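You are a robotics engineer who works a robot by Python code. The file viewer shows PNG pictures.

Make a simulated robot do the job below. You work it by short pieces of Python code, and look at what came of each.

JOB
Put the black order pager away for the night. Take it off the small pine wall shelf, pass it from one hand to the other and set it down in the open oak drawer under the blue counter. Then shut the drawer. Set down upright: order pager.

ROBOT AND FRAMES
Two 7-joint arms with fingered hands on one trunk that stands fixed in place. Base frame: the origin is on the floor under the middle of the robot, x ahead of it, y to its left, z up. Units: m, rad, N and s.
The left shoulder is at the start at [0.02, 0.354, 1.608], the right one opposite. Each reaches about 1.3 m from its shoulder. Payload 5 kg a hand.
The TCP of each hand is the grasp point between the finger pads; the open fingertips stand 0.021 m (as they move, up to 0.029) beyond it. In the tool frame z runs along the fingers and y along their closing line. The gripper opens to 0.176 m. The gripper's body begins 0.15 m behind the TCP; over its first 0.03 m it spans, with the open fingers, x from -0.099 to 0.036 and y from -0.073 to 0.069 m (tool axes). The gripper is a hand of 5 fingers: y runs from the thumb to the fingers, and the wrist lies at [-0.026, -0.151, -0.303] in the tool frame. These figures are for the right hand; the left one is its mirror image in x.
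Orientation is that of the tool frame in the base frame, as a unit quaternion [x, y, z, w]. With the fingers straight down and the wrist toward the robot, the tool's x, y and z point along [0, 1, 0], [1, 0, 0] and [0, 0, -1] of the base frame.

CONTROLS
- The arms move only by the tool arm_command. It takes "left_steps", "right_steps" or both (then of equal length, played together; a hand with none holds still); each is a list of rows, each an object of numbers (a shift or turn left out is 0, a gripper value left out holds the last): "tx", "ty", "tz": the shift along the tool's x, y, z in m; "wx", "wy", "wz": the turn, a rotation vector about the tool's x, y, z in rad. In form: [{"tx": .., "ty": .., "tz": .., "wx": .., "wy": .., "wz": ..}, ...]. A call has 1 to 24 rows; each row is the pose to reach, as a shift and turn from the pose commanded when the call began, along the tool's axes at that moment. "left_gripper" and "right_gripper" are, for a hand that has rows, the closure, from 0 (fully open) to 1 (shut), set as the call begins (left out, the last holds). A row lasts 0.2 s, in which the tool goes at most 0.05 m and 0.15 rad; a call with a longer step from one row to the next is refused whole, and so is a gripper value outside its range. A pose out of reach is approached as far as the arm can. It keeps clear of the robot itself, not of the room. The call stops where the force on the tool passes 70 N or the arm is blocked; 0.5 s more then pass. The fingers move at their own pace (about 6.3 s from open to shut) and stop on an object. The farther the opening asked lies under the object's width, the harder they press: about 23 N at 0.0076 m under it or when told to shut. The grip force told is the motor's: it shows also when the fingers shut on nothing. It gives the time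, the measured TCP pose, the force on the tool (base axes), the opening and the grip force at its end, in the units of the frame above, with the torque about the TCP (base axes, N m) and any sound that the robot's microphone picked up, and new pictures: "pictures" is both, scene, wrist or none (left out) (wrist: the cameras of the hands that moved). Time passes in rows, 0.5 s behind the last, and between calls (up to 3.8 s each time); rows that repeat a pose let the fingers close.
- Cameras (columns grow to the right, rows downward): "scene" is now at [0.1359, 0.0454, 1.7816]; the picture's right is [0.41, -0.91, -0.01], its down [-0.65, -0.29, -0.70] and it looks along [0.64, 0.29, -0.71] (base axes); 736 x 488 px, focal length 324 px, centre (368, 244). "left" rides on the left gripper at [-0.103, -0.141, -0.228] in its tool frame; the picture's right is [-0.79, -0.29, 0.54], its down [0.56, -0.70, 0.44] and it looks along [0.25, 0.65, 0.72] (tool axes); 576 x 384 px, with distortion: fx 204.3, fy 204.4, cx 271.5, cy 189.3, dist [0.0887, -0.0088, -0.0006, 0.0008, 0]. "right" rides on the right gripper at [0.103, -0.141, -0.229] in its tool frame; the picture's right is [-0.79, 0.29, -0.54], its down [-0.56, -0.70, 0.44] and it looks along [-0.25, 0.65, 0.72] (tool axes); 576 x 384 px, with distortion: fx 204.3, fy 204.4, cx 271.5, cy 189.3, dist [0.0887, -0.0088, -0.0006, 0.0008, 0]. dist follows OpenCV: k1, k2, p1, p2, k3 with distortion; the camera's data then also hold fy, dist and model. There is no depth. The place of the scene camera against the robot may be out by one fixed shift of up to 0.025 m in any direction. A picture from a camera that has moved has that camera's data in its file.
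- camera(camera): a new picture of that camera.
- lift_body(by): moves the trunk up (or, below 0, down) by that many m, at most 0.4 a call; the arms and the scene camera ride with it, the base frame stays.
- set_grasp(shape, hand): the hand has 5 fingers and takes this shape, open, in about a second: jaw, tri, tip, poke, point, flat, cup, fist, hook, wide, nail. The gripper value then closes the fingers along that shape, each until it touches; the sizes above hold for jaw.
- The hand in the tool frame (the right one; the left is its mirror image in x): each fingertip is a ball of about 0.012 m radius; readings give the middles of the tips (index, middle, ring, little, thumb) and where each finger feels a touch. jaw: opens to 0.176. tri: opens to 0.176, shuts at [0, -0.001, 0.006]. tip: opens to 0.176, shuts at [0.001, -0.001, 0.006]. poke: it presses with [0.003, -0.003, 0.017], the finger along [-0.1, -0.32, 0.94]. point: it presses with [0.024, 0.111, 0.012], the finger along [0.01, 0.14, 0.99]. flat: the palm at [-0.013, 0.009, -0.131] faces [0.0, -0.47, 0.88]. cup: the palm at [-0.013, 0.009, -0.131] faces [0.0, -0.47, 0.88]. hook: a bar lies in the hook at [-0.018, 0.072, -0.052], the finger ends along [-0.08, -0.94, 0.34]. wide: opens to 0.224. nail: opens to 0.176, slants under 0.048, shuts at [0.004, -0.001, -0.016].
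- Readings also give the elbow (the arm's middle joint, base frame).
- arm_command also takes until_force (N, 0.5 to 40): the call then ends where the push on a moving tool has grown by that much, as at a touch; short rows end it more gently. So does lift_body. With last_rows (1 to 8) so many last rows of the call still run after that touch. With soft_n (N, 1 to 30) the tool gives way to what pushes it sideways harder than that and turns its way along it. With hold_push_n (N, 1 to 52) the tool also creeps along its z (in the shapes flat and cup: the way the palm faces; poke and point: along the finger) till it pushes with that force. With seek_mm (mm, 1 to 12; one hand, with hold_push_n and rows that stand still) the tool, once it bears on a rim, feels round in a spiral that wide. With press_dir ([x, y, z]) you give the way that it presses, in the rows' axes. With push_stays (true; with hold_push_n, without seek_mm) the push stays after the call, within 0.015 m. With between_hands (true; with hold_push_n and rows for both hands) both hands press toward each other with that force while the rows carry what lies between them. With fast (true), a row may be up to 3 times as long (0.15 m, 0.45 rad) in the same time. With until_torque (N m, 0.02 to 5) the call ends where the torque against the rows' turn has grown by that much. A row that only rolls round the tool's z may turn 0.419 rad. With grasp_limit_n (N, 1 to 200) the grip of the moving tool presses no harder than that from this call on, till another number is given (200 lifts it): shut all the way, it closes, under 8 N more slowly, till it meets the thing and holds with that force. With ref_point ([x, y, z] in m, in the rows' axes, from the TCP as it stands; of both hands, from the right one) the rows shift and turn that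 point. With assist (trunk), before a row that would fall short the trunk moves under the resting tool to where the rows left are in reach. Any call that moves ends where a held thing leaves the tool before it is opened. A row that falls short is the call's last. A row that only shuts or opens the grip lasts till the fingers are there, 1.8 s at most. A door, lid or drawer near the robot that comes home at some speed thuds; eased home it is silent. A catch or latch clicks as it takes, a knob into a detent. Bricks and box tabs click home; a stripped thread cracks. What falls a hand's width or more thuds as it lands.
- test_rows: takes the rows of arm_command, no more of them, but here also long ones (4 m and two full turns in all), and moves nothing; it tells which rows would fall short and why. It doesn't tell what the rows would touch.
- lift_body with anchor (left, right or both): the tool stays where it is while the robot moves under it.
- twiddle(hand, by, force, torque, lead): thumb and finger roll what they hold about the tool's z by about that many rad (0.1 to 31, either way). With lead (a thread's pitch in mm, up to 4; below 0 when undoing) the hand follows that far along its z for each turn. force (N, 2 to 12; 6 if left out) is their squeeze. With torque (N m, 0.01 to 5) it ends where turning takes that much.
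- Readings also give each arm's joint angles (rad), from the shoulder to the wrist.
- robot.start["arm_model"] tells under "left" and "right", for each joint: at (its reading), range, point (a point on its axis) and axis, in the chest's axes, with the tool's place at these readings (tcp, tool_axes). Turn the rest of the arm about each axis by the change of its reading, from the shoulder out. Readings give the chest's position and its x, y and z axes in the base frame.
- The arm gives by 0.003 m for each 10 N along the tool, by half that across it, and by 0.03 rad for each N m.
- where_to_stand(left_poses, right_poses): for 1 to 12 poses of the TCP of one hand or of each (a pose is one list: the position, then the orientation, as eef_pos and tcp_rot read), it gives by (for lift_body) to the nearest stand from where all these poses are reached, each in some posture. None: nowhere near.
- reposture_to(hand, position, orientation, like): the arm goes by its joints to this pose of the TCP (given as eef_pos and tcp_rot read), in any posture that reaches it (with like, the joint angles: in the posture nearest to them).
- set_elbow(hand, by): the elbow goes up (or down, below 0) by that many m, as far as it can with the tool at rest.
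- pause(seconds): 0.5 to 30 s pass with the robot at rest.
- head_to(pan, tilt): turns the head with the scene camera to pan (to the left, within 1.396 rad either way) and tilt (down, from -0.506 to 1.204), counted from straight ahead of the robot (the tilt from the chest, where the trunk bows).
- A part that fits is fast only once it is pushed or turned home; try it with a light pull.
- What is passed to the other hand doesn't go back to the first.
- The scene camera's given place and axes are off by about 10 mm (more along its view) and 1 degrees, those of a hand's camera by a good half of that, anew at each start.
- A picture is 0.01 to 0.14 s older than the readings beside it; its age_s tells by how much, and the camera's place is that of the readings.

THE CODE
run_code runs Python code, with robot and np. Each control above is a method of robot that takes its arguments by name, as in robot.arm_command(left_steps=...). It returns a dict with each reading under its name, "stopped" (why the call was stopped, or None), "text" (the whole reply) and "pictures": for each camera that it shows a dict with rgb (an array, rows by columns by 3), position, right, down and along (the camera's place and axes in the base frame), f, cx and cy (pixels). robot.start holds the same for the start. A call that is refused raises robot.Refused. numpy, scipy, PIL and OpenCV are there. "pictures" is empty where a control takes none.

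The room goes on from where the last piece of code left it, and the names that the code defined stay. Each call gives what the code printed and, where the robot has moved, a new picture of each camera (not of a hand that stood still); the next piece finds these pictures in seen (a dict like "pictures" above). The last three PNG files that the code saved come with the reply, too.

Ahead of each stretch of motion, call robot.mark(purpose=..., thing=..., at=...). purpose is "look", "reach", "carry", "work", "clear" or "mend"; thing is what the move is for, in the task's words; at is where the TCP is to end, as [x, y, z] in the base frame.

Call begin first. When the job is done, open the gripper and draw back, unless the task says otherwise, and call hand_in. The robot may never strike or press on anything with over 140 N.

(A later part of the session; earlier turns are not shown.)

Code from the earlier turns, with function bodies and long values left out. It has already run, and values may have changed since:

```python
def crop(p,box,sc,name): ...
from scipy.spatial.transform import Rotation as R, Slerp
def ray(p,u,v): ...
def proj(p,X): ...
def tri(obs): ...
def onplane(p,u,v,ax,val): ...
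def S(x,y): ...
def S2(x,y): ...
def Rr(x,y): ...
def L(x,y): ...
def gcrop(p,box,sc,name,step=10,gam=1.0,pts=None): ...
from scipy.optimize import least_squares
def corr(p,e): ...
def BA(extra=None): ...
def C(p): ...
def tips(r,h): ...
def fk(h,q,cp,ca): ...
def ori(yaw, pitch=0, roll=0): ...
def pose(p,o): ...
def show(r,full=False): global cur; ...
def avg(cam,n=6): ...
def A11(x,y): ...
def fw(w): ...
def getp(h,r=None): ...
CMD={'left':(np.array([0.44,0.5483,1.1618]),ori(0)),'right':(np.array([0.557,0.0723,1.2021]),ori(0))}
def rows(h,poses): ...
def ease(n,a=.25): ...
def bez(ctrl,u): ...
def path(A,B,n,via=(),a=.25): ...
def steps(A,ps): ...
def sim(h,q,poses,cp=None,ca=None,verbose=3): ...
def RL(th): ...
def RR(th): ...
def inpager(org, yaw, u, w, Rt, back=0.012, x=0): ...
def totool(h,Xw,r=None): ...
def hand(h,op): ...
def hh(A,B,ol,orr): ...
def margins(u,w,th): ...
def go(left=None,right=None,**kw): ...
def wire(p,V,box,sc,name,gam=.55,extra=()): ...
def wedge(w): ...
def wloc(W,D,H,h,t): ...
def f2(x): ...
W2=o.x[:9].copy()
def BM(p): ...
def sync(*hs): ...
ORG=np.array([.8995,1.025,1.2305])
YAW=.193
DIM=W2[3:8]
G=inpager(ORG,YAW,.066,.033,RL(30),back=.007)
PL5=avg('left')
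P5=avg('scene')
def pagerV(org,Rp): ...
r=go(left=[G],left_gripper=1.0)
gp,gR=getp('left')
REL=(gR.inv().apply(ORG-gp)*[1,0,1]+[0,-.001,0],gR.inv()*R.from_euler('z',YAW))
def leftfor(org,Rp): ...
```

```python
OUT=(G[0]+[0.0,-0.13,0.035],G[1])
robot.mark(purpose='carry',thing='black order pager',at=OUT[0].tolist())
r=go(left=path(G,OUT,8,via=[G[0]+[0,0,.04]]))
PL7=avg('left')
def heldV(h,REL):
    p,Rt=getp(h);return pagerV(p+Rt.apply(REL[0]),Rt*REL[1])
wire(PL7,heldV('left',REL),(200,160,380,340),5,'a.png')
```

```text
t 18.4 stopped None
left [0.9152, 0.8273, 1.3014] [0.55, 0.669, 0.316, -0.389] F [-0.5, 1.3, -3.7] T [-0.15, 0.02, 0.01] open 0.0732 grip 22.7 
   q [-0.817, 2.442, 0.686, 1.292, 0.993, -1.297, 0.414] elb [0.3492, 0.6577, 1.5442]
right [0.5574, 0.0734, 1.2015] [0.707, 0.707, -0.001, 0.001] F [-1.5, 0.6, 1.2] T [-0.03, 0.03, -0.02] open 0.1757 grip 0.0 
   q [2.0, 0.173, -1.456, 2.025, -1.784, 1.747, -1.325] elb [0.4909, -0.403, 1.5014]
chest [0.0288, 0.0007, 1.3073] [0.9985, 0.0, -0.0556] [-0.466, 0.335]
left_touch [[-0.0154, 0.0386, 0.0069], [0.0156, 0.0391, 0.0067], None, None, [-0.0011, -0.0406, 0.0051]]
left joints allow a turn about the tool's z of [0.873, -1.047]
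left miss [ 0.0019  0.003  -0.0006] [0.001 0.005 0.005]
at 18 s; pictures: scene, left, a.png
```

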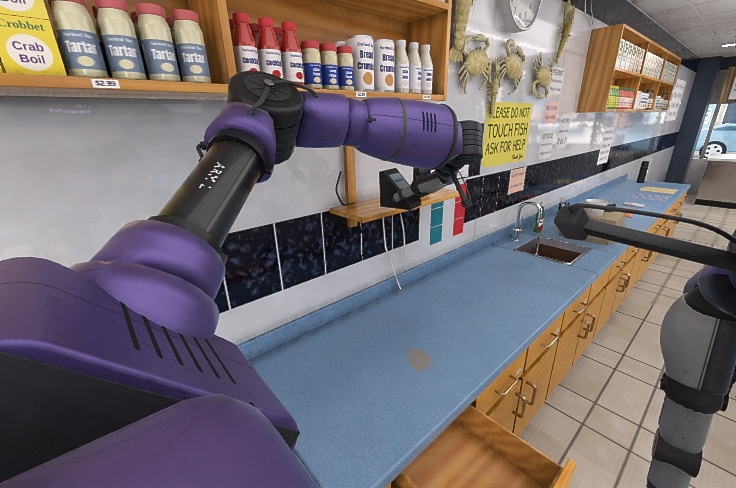

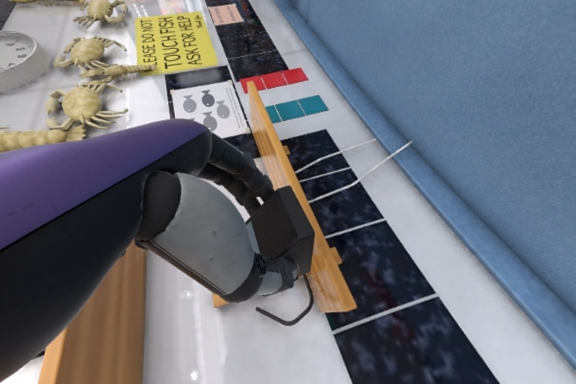

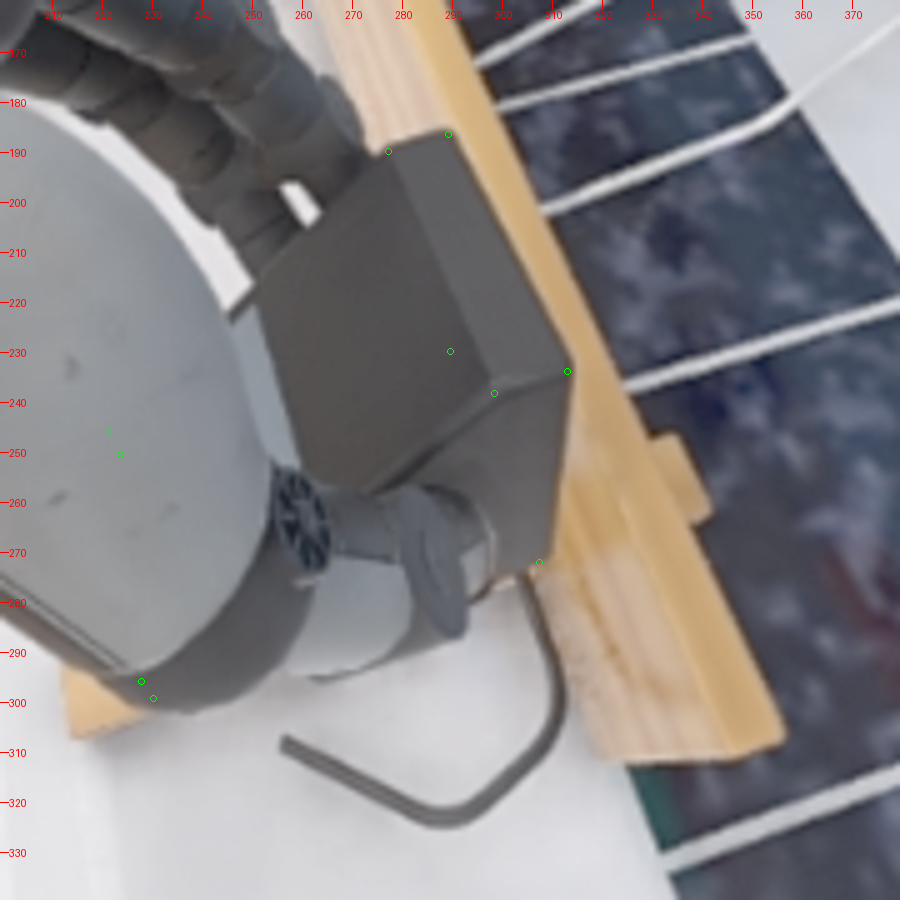

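```python
def simq(h,q,ps):
    out=[]
    for p in ps: q=sim(h,q,[p],verbose=0);out.append(q)
    return np.array(out)
def path2(A,B,n,via=(),a=.2,pw=1.0):
    w=(A[1].inv()*B[1]).as_rotvec();us=ease(n,a)
    return [(bez([A[0],*via,B[0]],1-(1-min(u,1))**pw),A[1]*R.from_rotvec(w*u)) for u in us]
A=getp('left')
for yw,HO in ((-120,[.68,.27,1.0]),(-125,[.66,.27,.95]),(-115,[.66,.25,.95]),(-125,[.66,.27,1.05])):
  for pw in (1.0,1.3):
    Rp=R.from_euler('z',yw,degrees=True);H=leftfor(HO,Rp)
    pl=path2(A,H,24,pw=pw);Q=simq('left',cur['left_joint angles'],pl)
    HR=inpager(HO,Rp,.03,.068,RR(100),.007)
    print(yw,HO,pw,np.round(steps(A,pl),3),'dq',np.abs(np.diff(Q,axis=0)).max(0).round(2),'end',Q[-1].round(2),'q5max',Q[:,4].max().round(2),'R',sim('right',cur['right_joint angles'],path(getp('right'),HR,6),verbose=0).round(2))
```

```text
-120 [0.68, 0.27, 1.0] 1.0 [0.034 0.119] dq [0.25 0.15 0.29 0.13 0.26 0.19 0.31] end [ 0.21  1.18 -0.15  2.17  2.01 -0.88 -2.05] q5max 2.04 R [ 1.68  0.06 -1.51  1.46 -1.61  0.98 -2.71]
-120 [0.68, 0.27, 1.0] 1.3 [0.042 0.119] dq [0.15 0.13 0.17 0.15 0.16 0.2  0.22] end [-0.49  2.18 -0.01  2.17  0.69  0.58 -0.5 ] q5max 0.99 R [ 1.68  0.06 -1.51  1.46 -1.61  0.98 -2.71]
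-125 [0.66, 0.27, 0.95] 1.0 [0.035 0.124] dq [0.16 0.12 0.17 0.14 0.27 0.13 0.33] end [ 0.13  1.12 -0.13  2.1   2.06 -0.98 -2.23] q5max 2.1 R [ 1.66  0.07 -1.59  1.55 -1.74  0.92 -2.49]
-125 [0.66, 0.27, 0.95] 1.3 [0.044 0.124] dq [0.21 0.12 0.18 0.15 0.5  0.1  0.54] end [-1.04  1.75  0.71  2.1   2.82 -0.58 -2.86] q5max 2.82 R [ 1.66  0.07 -1.59  1.55 -1.74  0.92 -2.49]
-115 [0.66, 0.25, 0.95] 1.0 [0.037 0.115] dq [0.29 0.09 0.24 0.14 0.48 0.1  0.53] end [-1.09  1.72  0.74  2.27  2.61 -0.28 -2.6 ] q5max 2.61 R [ 1.63  0.11 -1.56  1.53 -1.59  0.92 -2.79]
-115 [0.66, 0.25, 0.95] 1.3 [0.045 0.115] dq [0.08 0.06 0.06 0.15 0.07 0.12 0.07] end [-0.73  1.85  0.31  2.27  0.1   0.25 -0.04] q5max 0.99 R [ 1.63  0.11 -1.56  1.53 -1.59  0.92 -2.79]
-125 [0.66, 0.27, 1.05] 1.0 [0.033 0.124] dq [0.14 0.1  0.15 0.14 0.2  0.1  0.28] end [ 0.27  1.18 -0.1   2.15  2.11 -1.02 -2.07] q5max 2.14 R [ 1.74  0.06 -1.48  1.52 -1.65  1.04 -2.53]
-125 [0.66, 0.27, 1.05] 1.3 [0.041 0.124] dq [0.26 0.11 0.28 0.15 0.25 0.15 0.29] end [ 0.29  1.22 -0.14  2.15  2.15 -0.98 -2.1 ] q5max 2.19 R [ 1.74  0.06 -1.48  1.52 -1.65  1.04 -2.53]
at 18 s; pictures: none, as the robot has not moved
```

```python
def pagerpts(org,Rp):
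    V=np.array(list(wloc(*DIM).values()));P=[a*(1-t)+b*t for a in V for b in V for t in np.linspace(0,1,7)]
    return org+Rp.apply(np.array(P))
def hp(B,h,op,org,Rp):
    b,rb,nb=hand(h,op);b=B[0]+B[1].apply(b);d=np.linalg.norm(b[:,None]-pagerpts(org,Rp)[None],axis=2).min(1)-rb
    return round(float(d.min()),3),nb[d.argmin()]
for yw,HO,pw in ((-120,[.65,.25,.92],1.35),(-120,[.64,.23,.92],1.35),(-117,[.63,.25,.93],1.35),(-120,[.66,.2,.92],1.3),(-115,[.63,.23,.93],1.35)):
    Rp=R.from_euler('z',yw,degrees=True);H=leftfor(HO,Rp)
    pl=path2(A,H,24,pw=pw);Q=simq('left',cur['left_joint angles'],pl)
    HR=inpager(HO,Rp,.03,.068,RR(100),.007);PRE_R=inpager(HO,Rp,.03,.068,RR(100),.115)
    pr=path(getp('right'),PRE_R,24,via=[[.56,.10,1.2]])
    print(yw,HO,pw,np.round(steps(A,pl),3),'dq',np.abs(np.diff(Q,axis=0)).max(0).round(2),'end',Q[-1].round(2),'R',sim('right',cur['right_joint angles'],path(getp('right'),HR,6),verbose=0).round(2))
    print(min(hh(a,b,.074,.15) for a,b in zip(pl,pr)),min(hp(b,'right',.15,a[0]+a[1].apply(REL[0]),a[1]*REL[1]) for a,b in zip(pl,pr)))
```

```text
-120 [0.65, 0.25, 0.92] 1.35 [0.048 0.119] dq [0.11 0.06 0.08 0.16 0.08 0.13 0.08] end [-0.83  1.86  0.35  2.2   0.1   0.37 -0.13] R [ 1.63  0.12 -1.62  1.59 -1.71  0.87 -2.6 ]
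(0.0379, 'l0', 'i2') (0.039, 'm2')
-120 [0.64, 0.23, 0.92] 1.35 [0.049 0.119] dq [0.11 0.06 0.1  0.16 0.08 0.13 0.06] end [-0.94  1.83  0.47  2.24 -0.02  0.31 -0.01] R [ 1.64  0.16 -1.62  1.65 -1.72  0.87 -2.58]
(0.0366, 'l0', 'i2') (0.039, 'm2')
-117 [0.63, 0.25, 0.93] 1.35 [0.048 0.117] dq [0.15 0.06 0.18 0.16 0.08 0.13 0.16] end [-0.67  1.85  0.18  2.29  0.23  0.28 -0.24] R [ 1.64  0.13 -1.6   1.62 -1.68  0.89 -2.64]
(0.0345, 'l0', 'i2') (0.037, 'm2')
-120 [0.66, 0.2, 0.92] 1.3 [0.048 0.119] dq [0.15 0.06 0.15 0.16 0.13 0.12 0.17] end [-1.12  1.88  0.68  2.22 -0.05  0.26  0.05] R [ 1.63  0.21 -1.62  1.65 -1.69  0.87 -2.64]
(0.0286, 'l0', 'i2') (0.035, 'm2')
-115 [0.63, 0.23, 0.93] 1.35 [0.049 0.115] dq [0.09 0.06 0.08 0.16 0.08 0.12 0.05] end [-0.91  1.77  0.47  2.34 -0.18  0.17  0.17] R [ 1.63  0.17 -1.6   1.64 -1.64  0.89 -2.71]
(0.0277, 'l0', 'i2') (0.036, 'm2')
at 18 s; pictures: none, as the robot has not moved
```

```python
HO=np.array([.65,.245,.915]);Rp=R.from_euler('z',-120,degrees=True);H=leftfor(HO,Rp)
PRE_R=inpager(HO,Rp,.03,.068,RR(100),.105)
robot.mark(purpose='carry',thing='black order pager',at=H[0].tolist())
robot.head_to(pan=0.42,tilt=0.75)
show(robot.set_grasp(shape='tri',hand='right'))
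sync('left','right')
pl=path2(CMD['left'],H,24,pw=1.35);pr=path(CMD['right'],PRE_R,24,via=[[.56,.10,1.2]])
print(steps(CMD['left'],pl))
t=robot.test_rows(left_steps=rows('left',pl),right_steps=rows('right',pr))['text'];print(t)
if t.startswith('every row'):
    r=go(left=pl,right=pr,right_gripper=0.36)
```

```text
t 20.6 stopped None
left [0.9155, 0.8271, 1.3017] [0.55, 0.669, 0.315, -0.388] F [-0.4, -0.1, -3.2] T [-0.13, -0.06, 0.0] open 0.0723 grip 22.9 
   q [-0.817, 2.442, 0.688, 1.29, 0.993, -1.297, 0.414] elb [0.3492, 0.6577, 1.5442]
right [0.5573, 0.0733, 1.2019] [0.708, 0.706, -0.002, 0.001] F [0.2, -0.3, 0.6] T [-0.07, -0.07, -0.01] open 0.1741 grip 0.0 
   q [2.002, 0.171, -1.456, 2.023, -1.782, 1.749, -1.323] elb [0.4869, -0.4038, 1.5021]
chest [0.0287, 0.0005, 1.3073] [0.9985, 0.0, -0.0555] [-0.466, 0.335]
left_touch [[-0.016, 0.0388, 0.007], [0.0151, 0.0386, 0.007], None, None, [-0.0006, -0.0408, 0.0054]]
(np.float64(0.04805880791952736), 0.1193973698541156)
every row is in reach
left fingertips at the last pose, as now bent (base frame): [[0.561, 0.24, 0.933], [0.573, 0.231, 0.96], [0.522, 0.325, 1.046], [0.528, 0.325, 1.07], [0.616, 0.323, 0.948]]
right fingertips at the last pose, as now bent (base frame): [[0.673, 0.344, 1.086], [0.699, 0.331, 1.079], [0.683, 0.21, 1.172], [0.699, 0.197, 1.175], [0.586, 0.163, 1.084]]
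t 26.6 stopped None
left [0.5868, 0.2798, 0.9508] [0.838, -0.226, 0.481, 0.128] F [-0.7, 1.4, -3.2] T [0.08, 0.08, 0.03] open 0.0719 grip 22.8 
   q [-0.942, 1.801, 0.476, 2.272, -0.096, 0.29, 0.03] elb [0.1562, 0.8355, 1.3532]
right [0.6385, 0.2501, 1.0877] [0.258, 0.962, 0.026, -0.083] F [0.4, 0.3, 0.3] T [-0.03, -0.05, 0.01] open 0.1134 grip 0.1 
   q [1.662, 0.112, -1.463, 1.581, -1.681, 1.025, -2.623] elb [0.5311, -0.3724, 1.3346]
chest [0.0283, 0.0004, 1.307] [0.9985, 0.0, -0.0553] [-0.466, 0.335]
left_touch [[-0.0164, 0.0388, 0.0062], [0.015, 0.039, 0.0067], None, None, [-0.0004, -0.0413, 0.0045]]
left joints allow a turn about the tool's z of [1.047, -0.175]
right joints allow a turn about the tool's z of [1.92, -0.175]
left miss [-0.0012  0.0001 -0.0014] [ 0.005  0.004 -0.   ]
right miss [-0.0013 -0.0008  0.0013] [ 0.006 -0.004 -0.001]
at 27 s; pictures: scene, right, left
```

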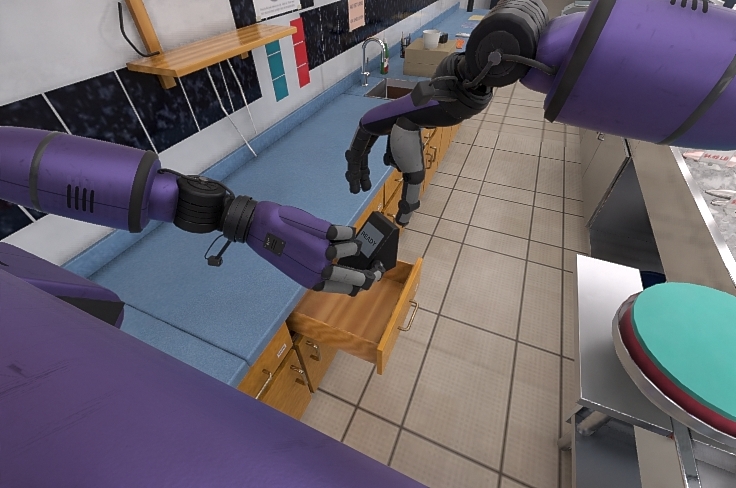

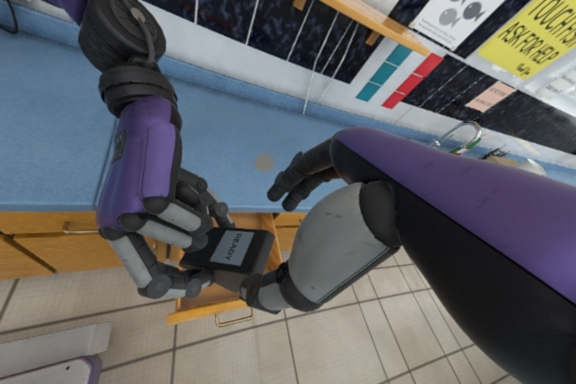

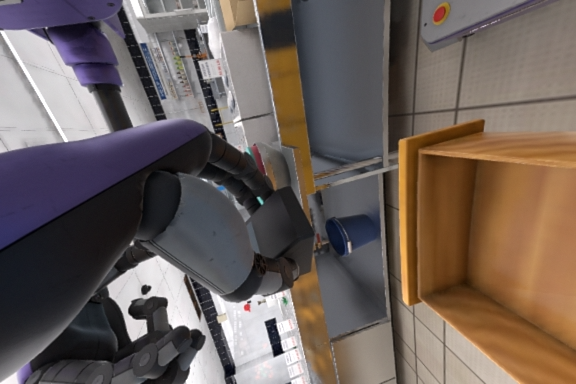

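```python
P8,PL8,PR8=avg('scene'),avg('left'),avg('right');R8=cur
V=heldV('left',REL);ex=list(tips(cur,'left')[[0,1,4]])+list(tips(cur,'right')[[0,1,4]])
wire(C(P8),V,(310,165,440,305),7,'a.png',extra=ex)
wire(PR8,V,(150,170,320,330),6,'b.png',extra=ex)
wire(PL8,V,(130,160,340,370),5,'c.png',extra=ex)
```

```text
at 27 s; pictures: a.png, b.png, c.png
```

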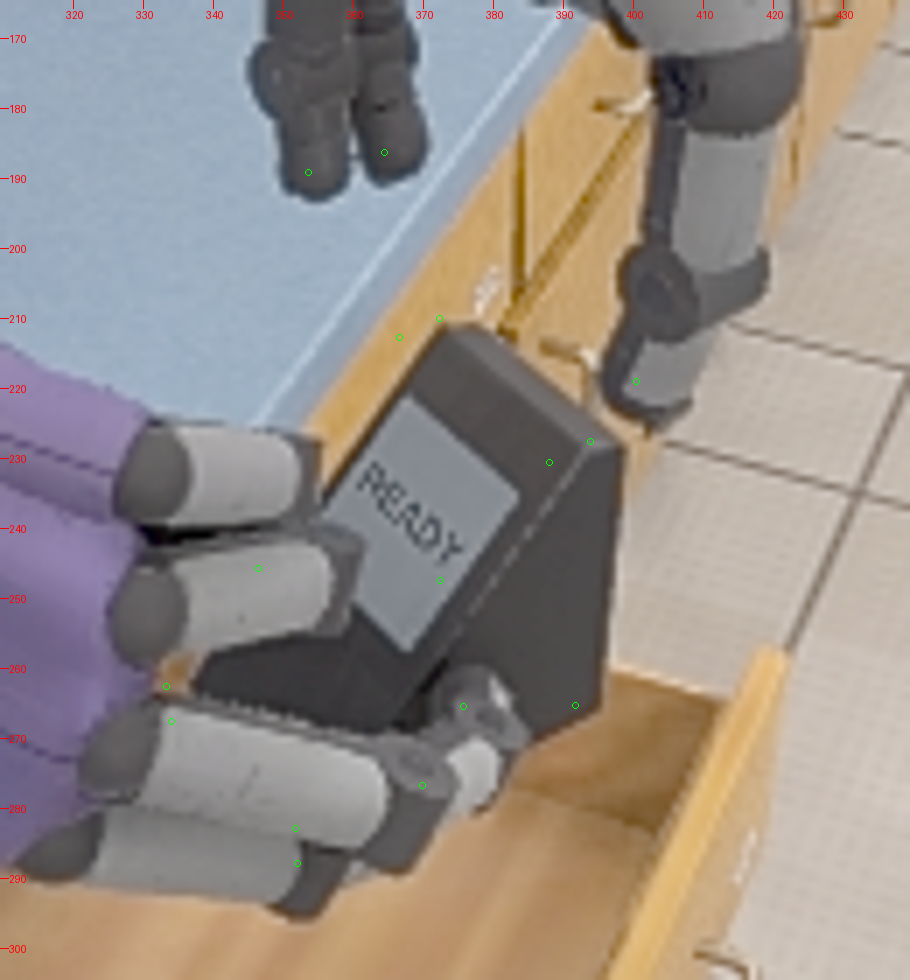

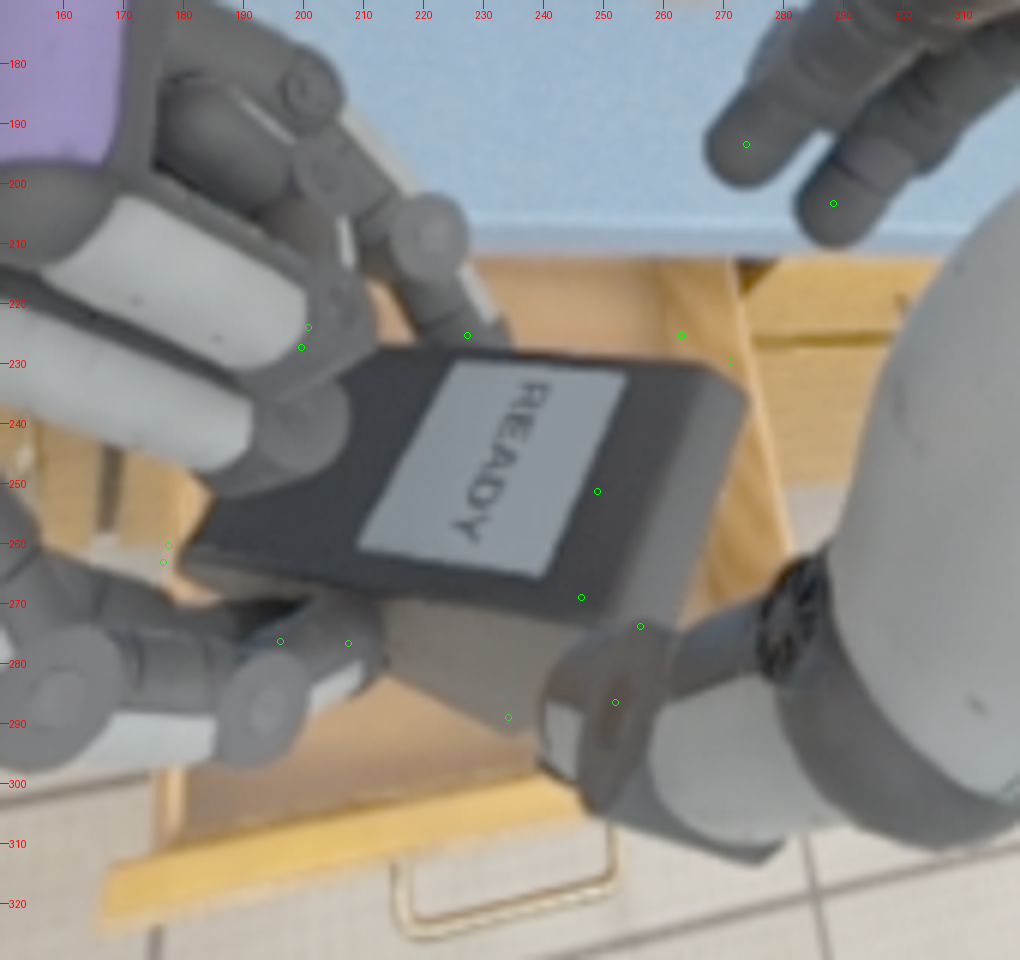

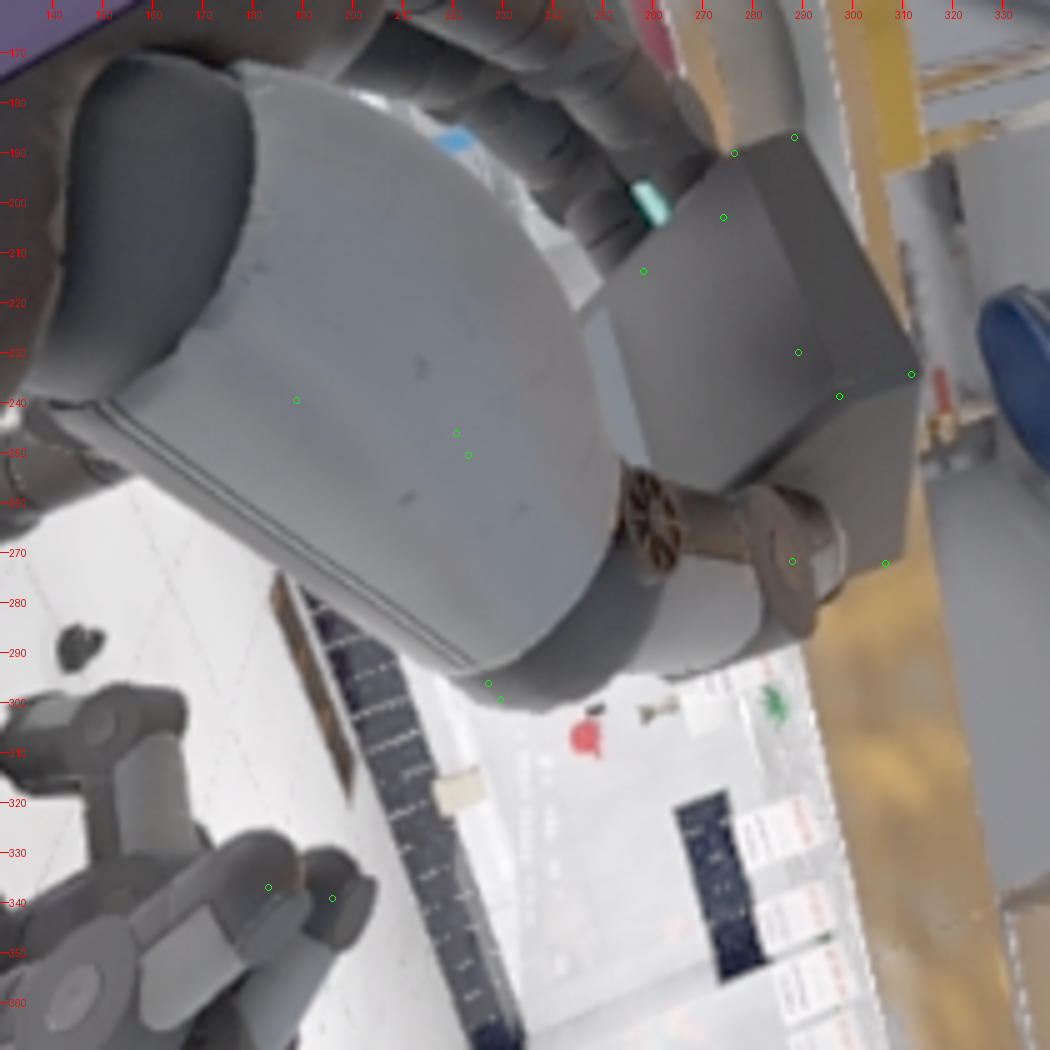

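```python
def fitpose(views,org,Rp,sig):
    def f(x):
        V=pagerV(org+x[:3],Rp*R.from_rotvec(x[3:6]));res=[x[3:6]/[.1,.02,.02]]
        for i,(p,ob) in enumerate(views):
            q=dict(p);q['position']=p['position']+x[6+3*i:9+3*i];res.append(x[6+3*i:9+3*i]/sig[i])
            res+=[(proj(q,V[k])[0]-uv)/.8 for k,uv in ob.items()]
        return np.concatenate(res)
    o=least_squares(f,np.zeros(6+3*len(views)));print('fit',o.cost,'d(pager axes)',Rp.inv().apply(o.x[:3]),o.x[3:6],o.x[6:])
    return org+o.x[:3],Rp*R.from_rotvec(o.x[3:6])
lp,lR=getp('left')
views=[(C(P8),dict(tl=(372,211.3),blt=(378,210.3),tr=(392.5,228.7),brt=(398.7,228),brb=(395.3,265.7))),
 (PR8,dict(tl=(266.5,229.8),blt=(274.5,235),tr=(250,273.7),frt=(180,263.3),brb=(234.5,292.2))),
 (PL8,dict(frt=(278,189.3),frb=(289.5,185.7),flb=(314,234),flt=(299.5,238.5),blb=(310,270.7)))]
org8,Rp8=fitpose(views,lp+lR.apply(REL[0]),lR*REL[1],[.008,.0015,.005])
print(org8,Rp8.as_euler('ZXY',degrees=True))
print('left tips in pager',Rp8.inv().apply(tips(cur,'left')-org8))
for u,w,th in ((.03,.068,100),(.031,.066,100),(.03,.068,95)):
    HR=inpager(org8,Rp8,u,w,RR(th),.007);print(HR[0],margins(u,w,th),hh((lp,lR),HR,.074,.074),hh((lp,lR),HR,.074,.11),[hp(HR,'right',.11,org8,Rp8)])
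print(totool('right',HR[0]))
```

```text
fit 5.4275341831051565 d(pager axes) [ 0.0028  0.0046 -0.0054] [-0.0332 -0.0055 -0.0113] [-0.0031  0.0024 -0.0023 -0.0003  0.0003  0.      0.0041 -0.0046  0.0004]
[0.6512 0.2405 0.9077] [-120.6642   -2.2531   -0.1921]
left tips in pager [[ 0.0477 -0.0778  0.0222]
 [ 0.048  -0.0627  0.05  ]
 [-0.0064 -0.1577  0.1326]
 [-0.0082 -0.1545  0.1556]
 [-0.0537 -0.0736  0.0372]]
[0.6291 0.2539 0.9837] [0.0118, 0.024, 0.0152] (0.0025, 'm2', 't2') (0.0099, 'm2', 't2') [(0.004, 't1')]
[0.6282 0.2545 0.9818] [0.0125, 0.0248, 0.0162] (0.0006, 'm2', 't2') (0.0082, 'm2', 't2') [(0.004, 't1')]
[0.6286 0.2542 0.9838] [0.0126, 0.024, 0.0151] (0.0029, 'm2', 't2') (0.0101, 'm2', 't2') [(0.005, 't1')]
[-0.0075 -0.0021  0.1041]
at 27 s; pictures: none, as the robot has not moved
```

```python
sync('right')
HR=inpager(org8,Rp8,.029,.0665,RR(98),.007)
print((CMD['right'][1].inv()*HR[1]).as_rotvec())
robot.mark(purpose='reach',thing='black order pager',at=HR[0].tolist())
r=go(right=path(CMD['right'],HR,8),right_gripper=0.41)
P9,PL9,PR9=avg('scene'),avg('left'),avg('right')
V=pagerV(org8,Rp8);ex=list(tips(cur,'left')[[0,1,4]])+list(tips(cur,'right')[[0,1,4]])
wire(C(P9),V,(310,165,440,305),7,'a.png',extra=ex)
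wire(PR9,V,(150,160,330,330),6,'b.png',extra=ex)
print('right tips in pager',Rp8.inv().apply(tips(cur,'right')-org8))
```

```text
[0.0086 0.0049 0.0121]
t 28.7 stopped None
left [0.5863, 0.28, 0.9514] [0.835, -0.224, 0.485, 0.129] F [-0.6, -0.7, -2.5] T [0.04, 0.13, 0.0] open 0.0719 grip 22.7 
   q [-0.96, 1.796, 0.492, 2.272, -0.091, 0.29, 0.014] elb [0.1565, 0.837, 1.3467]
right [0.6285, 0.2538, 0.9835] [0.262, 0.961, 0.023, -0.087] F [-0.5, 0.9, -0.5] T [0.03, -0.02, -0.01] open 0.1046 grip 0.0 
   q [1.555, 0.112, -1.55, 1.604, -1.806, 0.937, -2.576] elb [0.5272, -0.3709, 1.2794]
chest [0.0286, 0.0004, 1.307] [0.9985, 0.0, -0.0555] [-0.466, 0.335]
left_touch [[-0.0169, 0.0388, 0.0069], [0.0154, 0.0389, 0.0072], None, None, [-0.0008, -0.041, 0.005]]
right joints allow a turn about the tool's z of [1.92, -0.175]
right miss [-0.0012  0.0002  0.0013] [0.002 0.    0.003]
right tips in pager [[-0.064  -0.0449  0.0701]
 [-0.0642 -0.0155  0.0662]
 [ 0.0131  0.0282  0.1647]
 [ 0.0136  0.0493  0.1723]
 [ 0.0667 -0.0299  0.0678]]
at 29 s; pictures: scene, right, a.png, b.png
```

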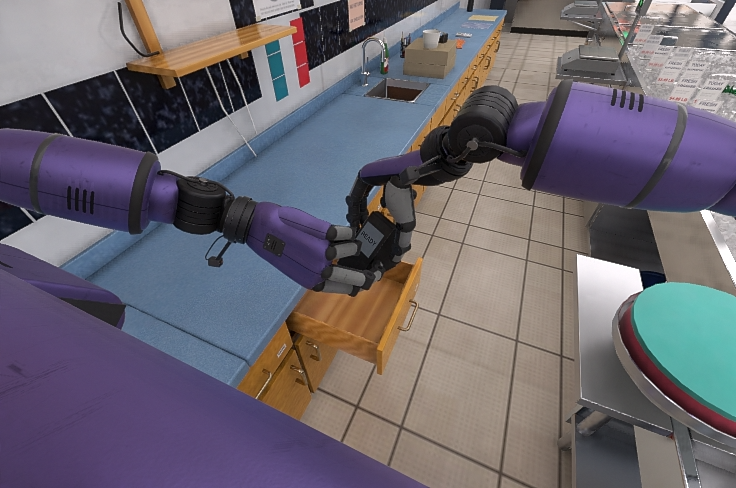

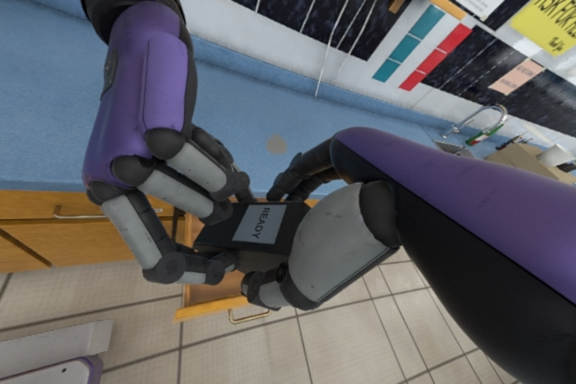

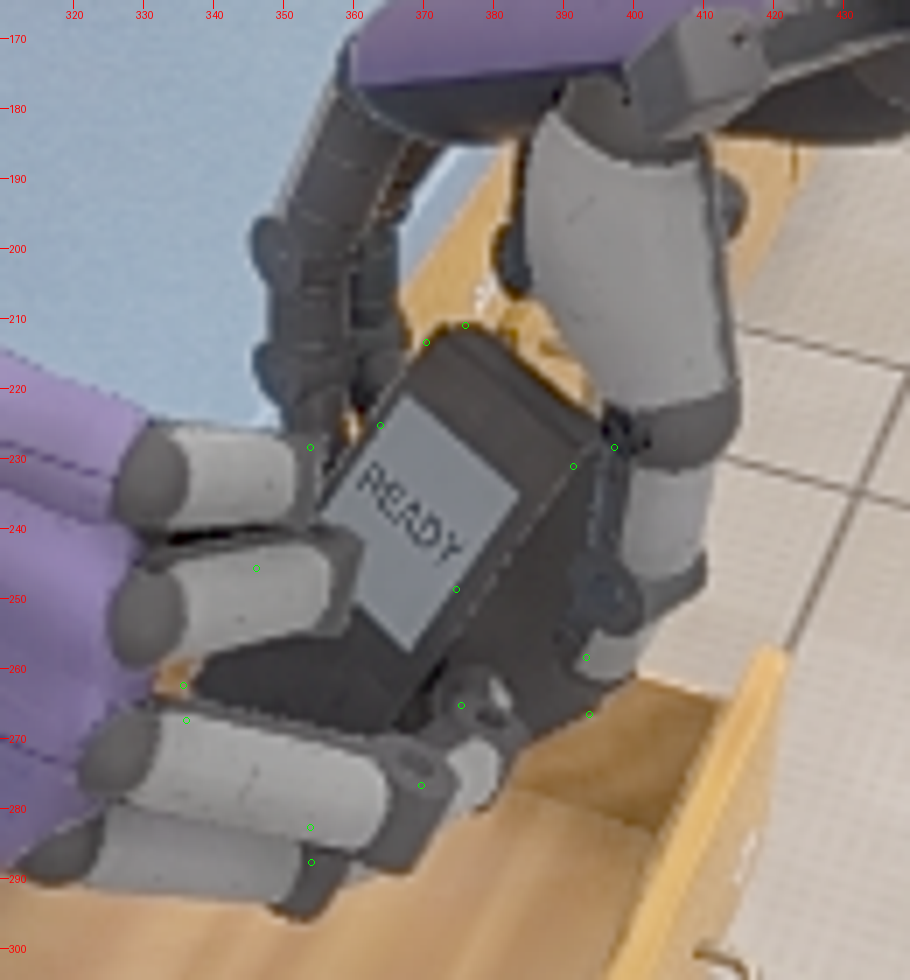

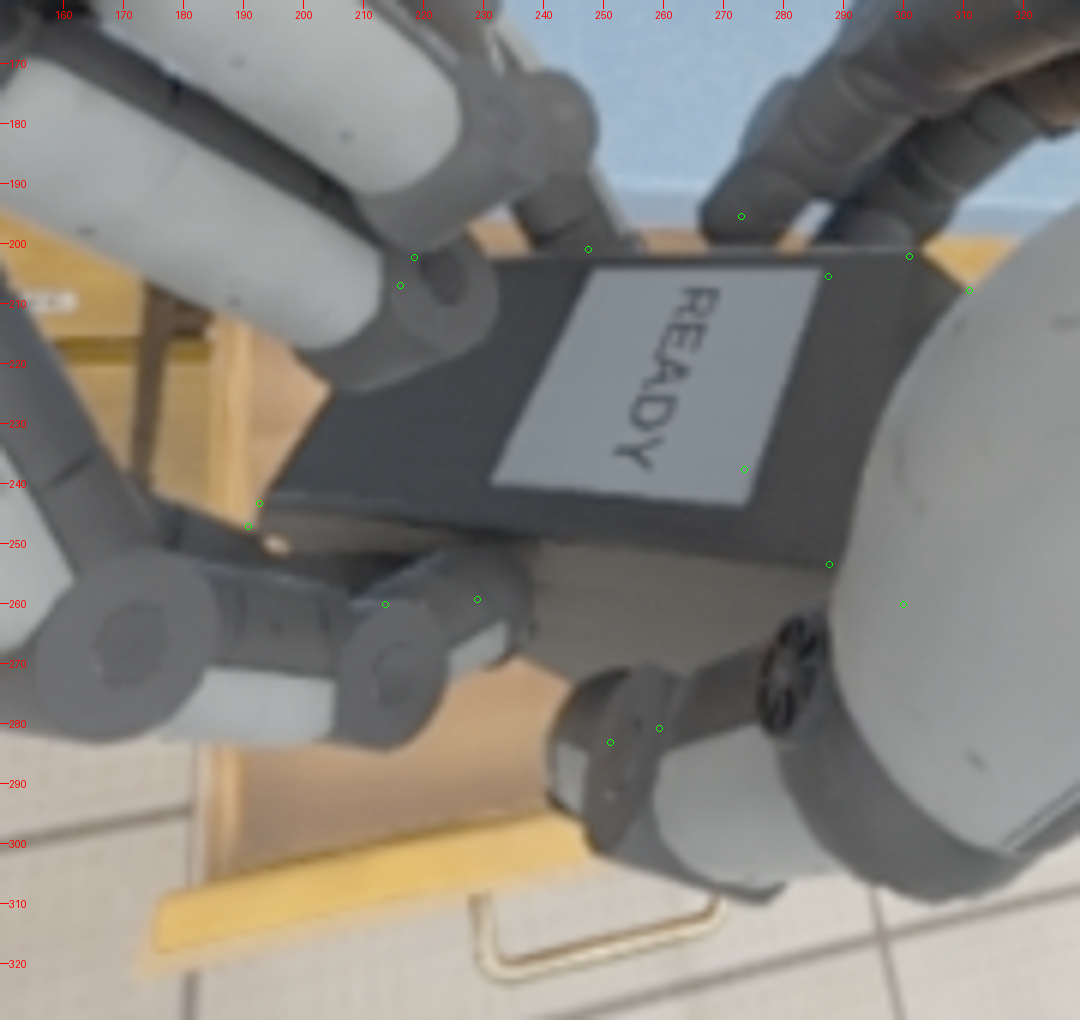

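```python
r=go(right=[HR],right_gripper=1.0);print(r['right_fingertips'])
PR10=avg('right');P10=avg('scene')
ex=list(tips(cur,'left')[[0,1,4]])+list(tips(cur,'right')[[0,1,4]])
wire(PR10,V,(150,160,330,330),6,'b.png',extra=ex)
wire(C(P10),V,(310,165,440,305),7,'a.png',extra=ex)
```

```text
t 30.8 stopped None
left [0.5852, 0.279, 0.9503] [0.836, -0.226, 0.483, 0.13] F [1.0, -0.6, -2.7] T [0.07, 0.09, 0.0] open 0.0719 grip 23.2 
   q [-0.962, 1.798, 0.492, 2.269, -0.089, 0.293, 0.016] elb [0.1561, 0.8387, 1.3509]
right [0.6285, 0.2537, 0.9834] [0.261, 0.961, 0.023, -0.086] F [-0.8, 0.3, 0.4] T [-0.01, -0.03, -0.03] open 0.0752 grip 23.3 
   q [1.557, 0.11, -1.55, 1.604, -1.808, 0.937, -2.576] elb [0.5272, -0.3709, 1.2794]
chest [0.0286, 0.0003, 1.3069] [0.9985, 0.0, -0.0555] [-0.466, 0.335]
left_mean force [-0.16, -0.23, -2.99]
left_touch [[-0.015, 0.0389, 0.0071], [0.0143, 0.0391, 0.0073], None, None, [-0.0013, -0.0412, 0.0048]]
right_mean force [0.23, 0.27, -0.05]
right_touch [[0.0159, 0.0422, 0.0065], [-0.0149, 0.0423, 0.0065], None, None, [0.0, -0.0383, 0.0044]]
right joints allow a turn about the tool's z of [1.92, -0.175]
right miss [-0.0012  0.0001  0.0012] [ 0.002 -0.002  0.005]
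[[0.015, 0.051, 0.0072], [-0.015, 0.0513, 0.0056], [-0.0433, -0.0122, -0.1061], [-0.0621, -0.0121, -0.1153], [0.0001, -0.05, 0.0053]]
at 31 s; pictures: scene, right, b.png, a.png
```

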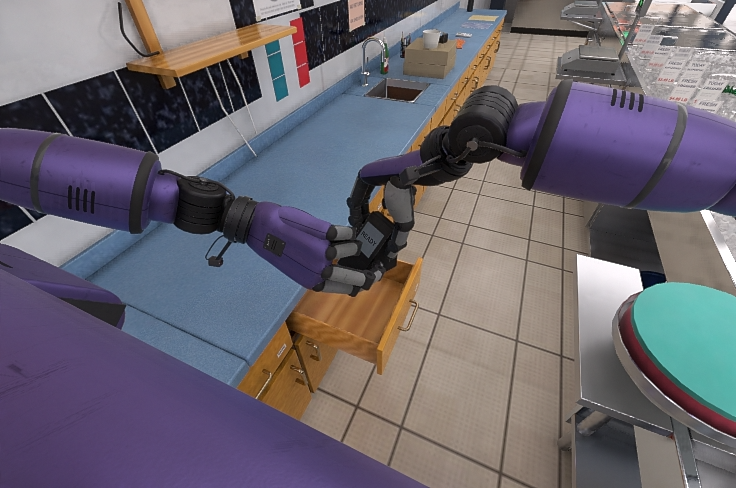

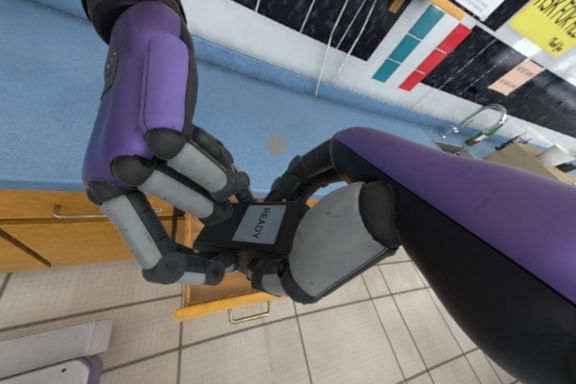

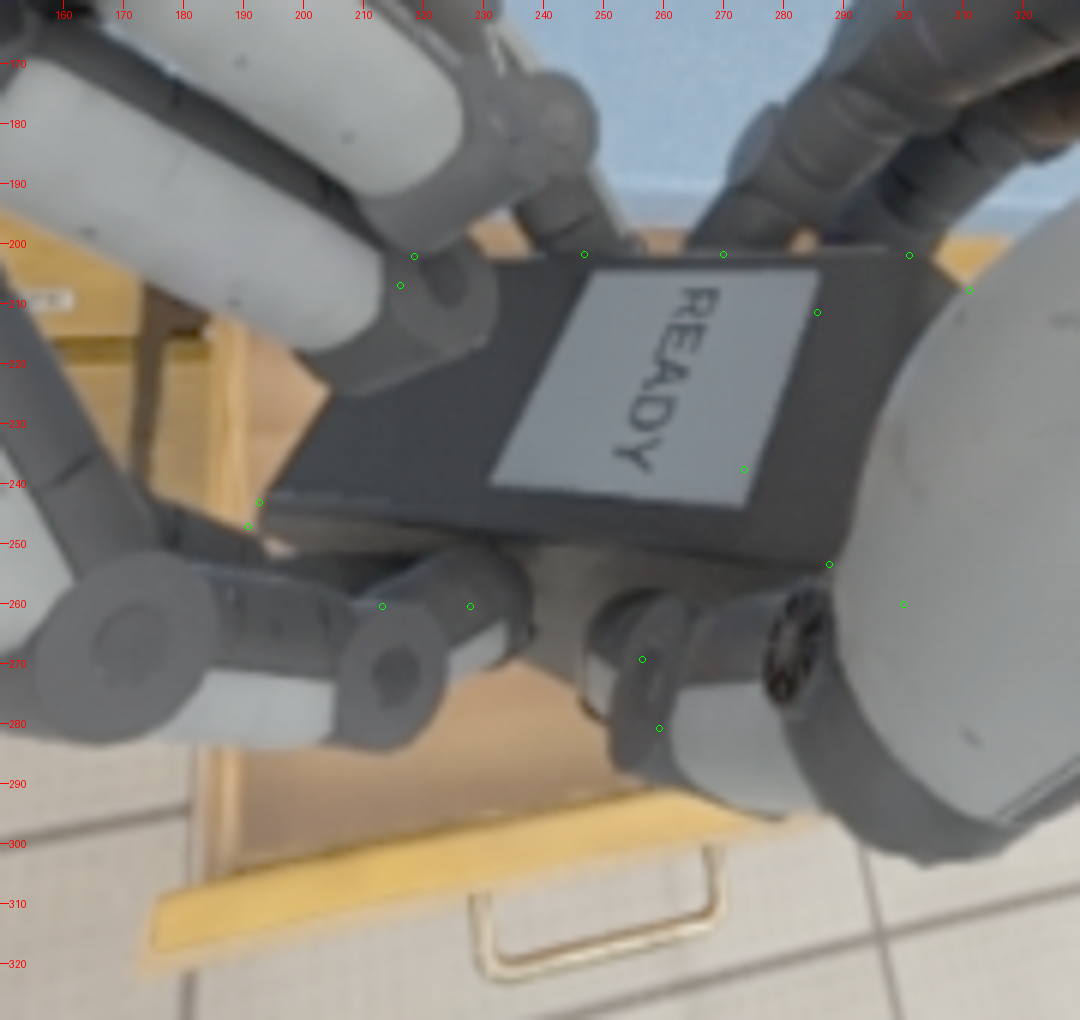

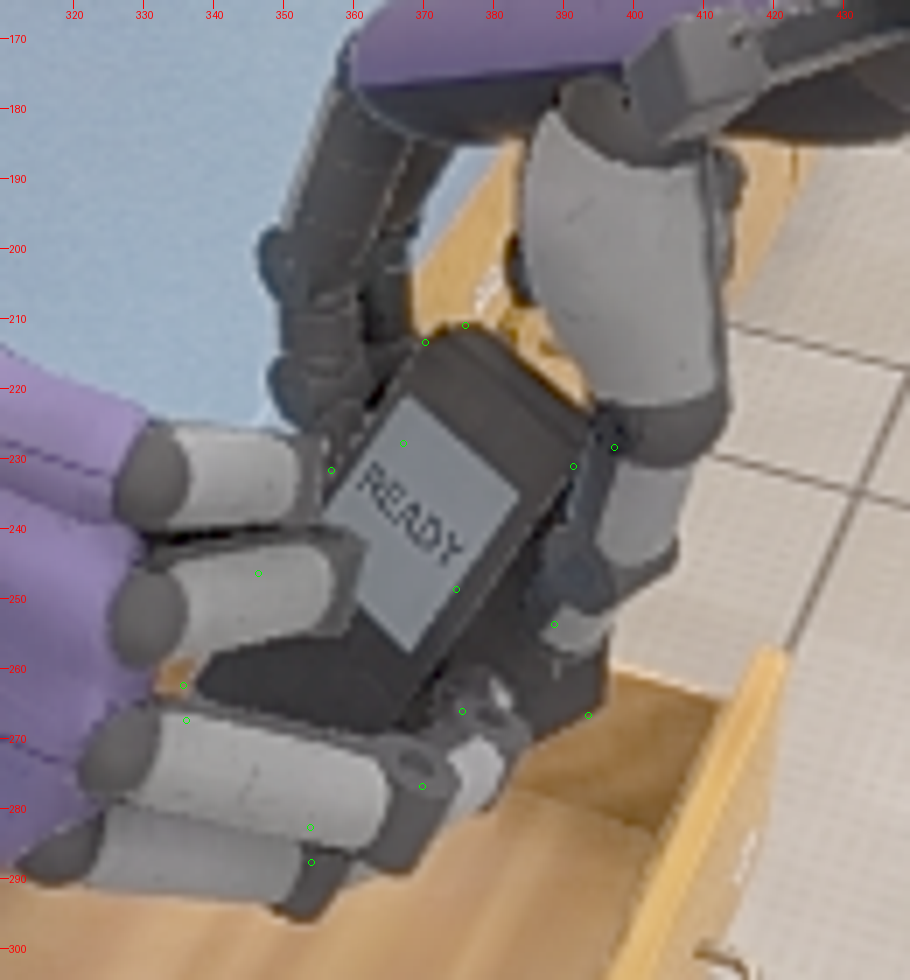

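```python
sync('left');A=CMD['left']
PARK=(np.array([.54,.54,1.05]),R.from_euler('z',45,degrees=True)*A[1])
bk=-A[1].apply([0,0,1]);n=14
us=ease(n,.3);w=(A[1].inv()*PARK[1]).as_rotvec()
pl=[(bez([A[0],A[0]+bk*.11,A[0]+bk*.12+[0,.05,0],PARK[0]],u),A[1]*R.from_rotvec(w*max(0,(u-.35)/.65)**1.5)) for u in us]
print(steps(A,pl));print([hp(p,'left',.12,org8,Rp8)[0] for p in pl]);print([hh(p,getp('right'),.12,.075)[0] for p in pl])
sim('left',cur['left_joint angles'],pl,verbose=2)
print(robot.test_rows(left_steps=rows('left',pl))['text'])
```

```text
(np.float64(0.036157018091648264), 0.14572189671613073)
[0.014, 0.018, 0.022, 0.029, 0.042, 0.057, 0.071, 0.081, 0.091, 0.101, 0.12, 0.141, 0.154, 0.159]
[0.0147, 0.0206, 0.0327, 0.0521, 0.0729, 0.0934, 0.1066, 0.1161, 0.1116, 0.1126, 0.1215, 0.1357, 0.1462, 0.1498]
1 err 0.000 [-0.84  1.79  0.38  2.23 -0.08  0.37  0.03] elb [0.14 0.84 1.36] wr [0.44 0.56 1.14]
3 err 0.000 [-0.38  1.7  -0.03  2.27 -0.28  0.43  0.21] elb [0.09 0.85 1.35] wr [0.41 0.58 1.16]
5 err 0.000 [ 0.12  1.8  -0.56  2.3  -0.07  0.49  0.02] elb [0.05 0.84 1.4 ] wr [0.38 0.62 1.18]
7 err 0.000 [ 0.4   1.92 -0.89  2.37  0.19  0.41 -0.19] elb [-0.    0.83  1.45] wr [0.33 0.64 1.19]
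9 err 0.000 [ 0.71  2.   -1.19  2.45  0.43  0.24 -0.35] elb [-0.07  0.82  1.45] wr [0.28 0.64 1.21]
11 err 0.000 [ 1.02  2.03 -1.4   2.5   0.58  0.02 -0.4 ] elb [-0.13  0.82  1.42] wr [0.25 0.64 1.22]
13 err 0.000 [ 1.14  2.03 -1.48  2.51  0.59 -0.07 -0.39] elb [-0.14  0.82  1.4 ] wr [0.25 0.64 1.23]
left hand would fall short: row 13, 14 (row 13: joint 4 at its end (1 is at the shoulder); short by 0.017 m and 0.07 rad; the last pose is in reach with the trunk moved by 0.05 m; with assist the robot looks for a place from which the rows are in reach)
left fingertips at the last pose, as now bent (base frame): [[0.552, 0.494, 1.035], [0.566, 0.497, 1.061], [0.464, 0.527, 1.147], [0.467, 0.53, 1.169], [0.531, 0.592, 1.048]]
at 31 s; pictures: scene
```

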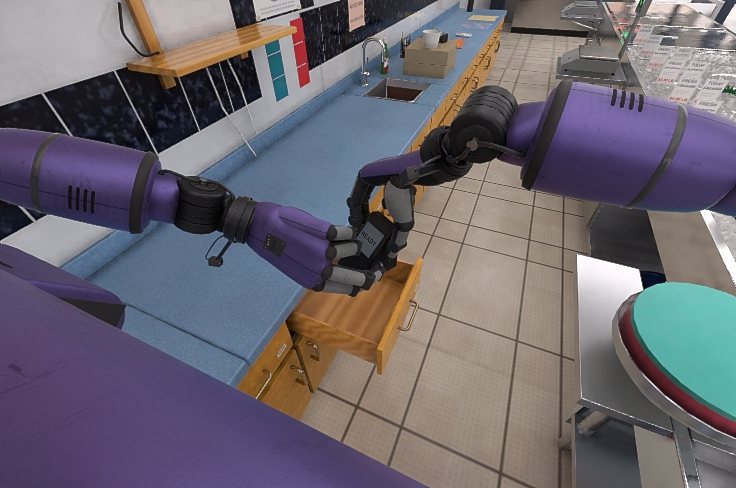

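```python
PARK=(np.array([.59,.55,1.04]),R.from_euler('z',22,degrees=True)*A[1])
us=ease(12,.3);w=(A[1].inv()*PARK[1]).as_rotvec()
pl=[(bez([A[0],A[0]+bk*.10,A[0]+bk*.10+[0,.05,0],PARK[0]],u),A[1]*R.from_rotvec(w*max(0,(u-.3)/.7)**1.5)) for u in us]
print(steps(A,pl));print([hp(p,'left',.12,org8,Rp8)[0] for p in pl]);print([hh(p,getp('right'),.12,.075)[0] for p in pl])
sim('left',cur['left_joint angles'],pl,verbose=4)
t=robot.test_rows(left_steps=rows('left',pl))['text'];print(t)
if t.startswith('every') and min(hp(p,'left',.12,org8,Rp8)[0] for p in pl)>.01 and steps(A,pl)[0]<.05:
    robot.mark(purpose='clear',thing='black order pager',at=PARK[0].tolist())
    r=go(left=[A],left_gripper=0.33)
    if r['stopped'] is None and r['right_grip_force']>15 and r['left_opening']>.105: r=go(left=pl)
```

```text
(np.float64(0.04877184399207127), 0.07956744108449611)
[0.014, 0.019, 0.022, 0.032, 0.043, 0.057, 0.069, 0.079, 0.101, 0.13, 0.153, 0.161]
[0.0152, 0.0226, 0.038, 0.0601, 0.0801, 0.0945, 0.1002, 0.096, 0.104, 0.1211, 0.1376, 0.1442]
3 err 0.000 [-0.19  1.69 -0.2   2.27 -0.32  0.45  0.25] elb [0.07 0.85 1.35] wr [0.41 0.59 1.16]
7 err 0.000 [ 0.34  1.92 -0.82  2.26  0.17  0.51 -0.15] elb [0.01 0.83 1.45] wr [0.36 0.68 1.19]
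11 err 0.000 [ 0.44  1.98 -0.91  2.13  0.28  0.54 -0.14] elb [-0.02  0.82  1.47] wr [0.36 0.75 1.22]
every row is in reach
left fingertips at the last pose, as now bent (base frame): [[0.583, 0.504, 1.025], [0.597, 0.5, 1.051], [0.515, 0.568, 1.137], [0.519, 0.57, 1.159], [0.602, 0.602, 1.038]]
t 32.5 stopped None
left [0.585, 0.2801, 0.9513] [0.835, -0.225, 0.484, 0.131] F [0.2, -0.6, -0.3] T [0.02, -0.01, 0.02] open 0.1177 grip 0.1 
   q [-0.962, 1.796, 0.494, 2.271, -0.089, 0.293, 0.014] elb [0.1532, 0.835, 1.3498]
right [0.6293, 0.2545, 0.9829] [0.261, 0.961, 0.022, -0.087] F [0.7, -0.6, 0.5] T [-0.01, -0.03, 0.02] open 0.0748 grip 23.3 
   q [1.555, 0.11, -1.552, 1.604, -1.81, 0.937, -2.576] elb [0.5298, -0.3724, 1.2791]
chest [0.0286, 0.0003, 1.3069] [0.9985, 0.0, -0.0555] [-0.466, 0.335]
left_mean force [-0.01, 0.07, -0.69]
right_mean force [-0.04, 0.14, -0.1]
right_touch [[0.0145, 0.0421, 0.0076], [-0.0152, 0.0411, 0.0063], None, None, [0.0001, -0.0385, 0.0047]]
left joints allow a turn about the tool's z of [1.047, -0.175]
left miss [-0.0002  0.0011  0.001 ] [-0.003 -0.002  0.001]
t 35.9 stopped None
left [0.5909, 0.5509, 1.0413] [0.865, -0.065, 0.496, 0.036] F [0.8, 0.9, -1.2] T [-0.07, -0.03, -0.03] open 0.1177 grip 0.1 
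   q [-0.761, 1.093, 0.859, 2.192, -1.049, 0.848, 1.03] elb [-0.1003, 0.8086, 1.149]
right [0.6295, 0.2545, 0.9826] [0.261, 0.961, 0.022, -0.087] F [0.9, 0.3, 0.3] T [-0.06, 0.02, 0.04] open 0.0748 grip 23.0 
   q [1.555, 0.11, -1.552, 1.602, -1.81, 0.937, -2.576] elb [0.5298, -0.3724, 1.2791]
chest [0.0285, 0.0005, 1.3078] [0.9985, 0.0, -0.0552] [-0.466, 0.335]
right_touch [[0.0153, 0.0418, 0.0066], [-0.0149, 0.0414, 0.0058], None, None, [0.0013, -0.0378, 0.0052]]
left joints allow a turn about the tool's z of [1.92, -2.094]
left miss [0.0009 0.0009 0.0013] [ 0.002  0.006 -0.005]
at 36 s; pictures: scene, left
```

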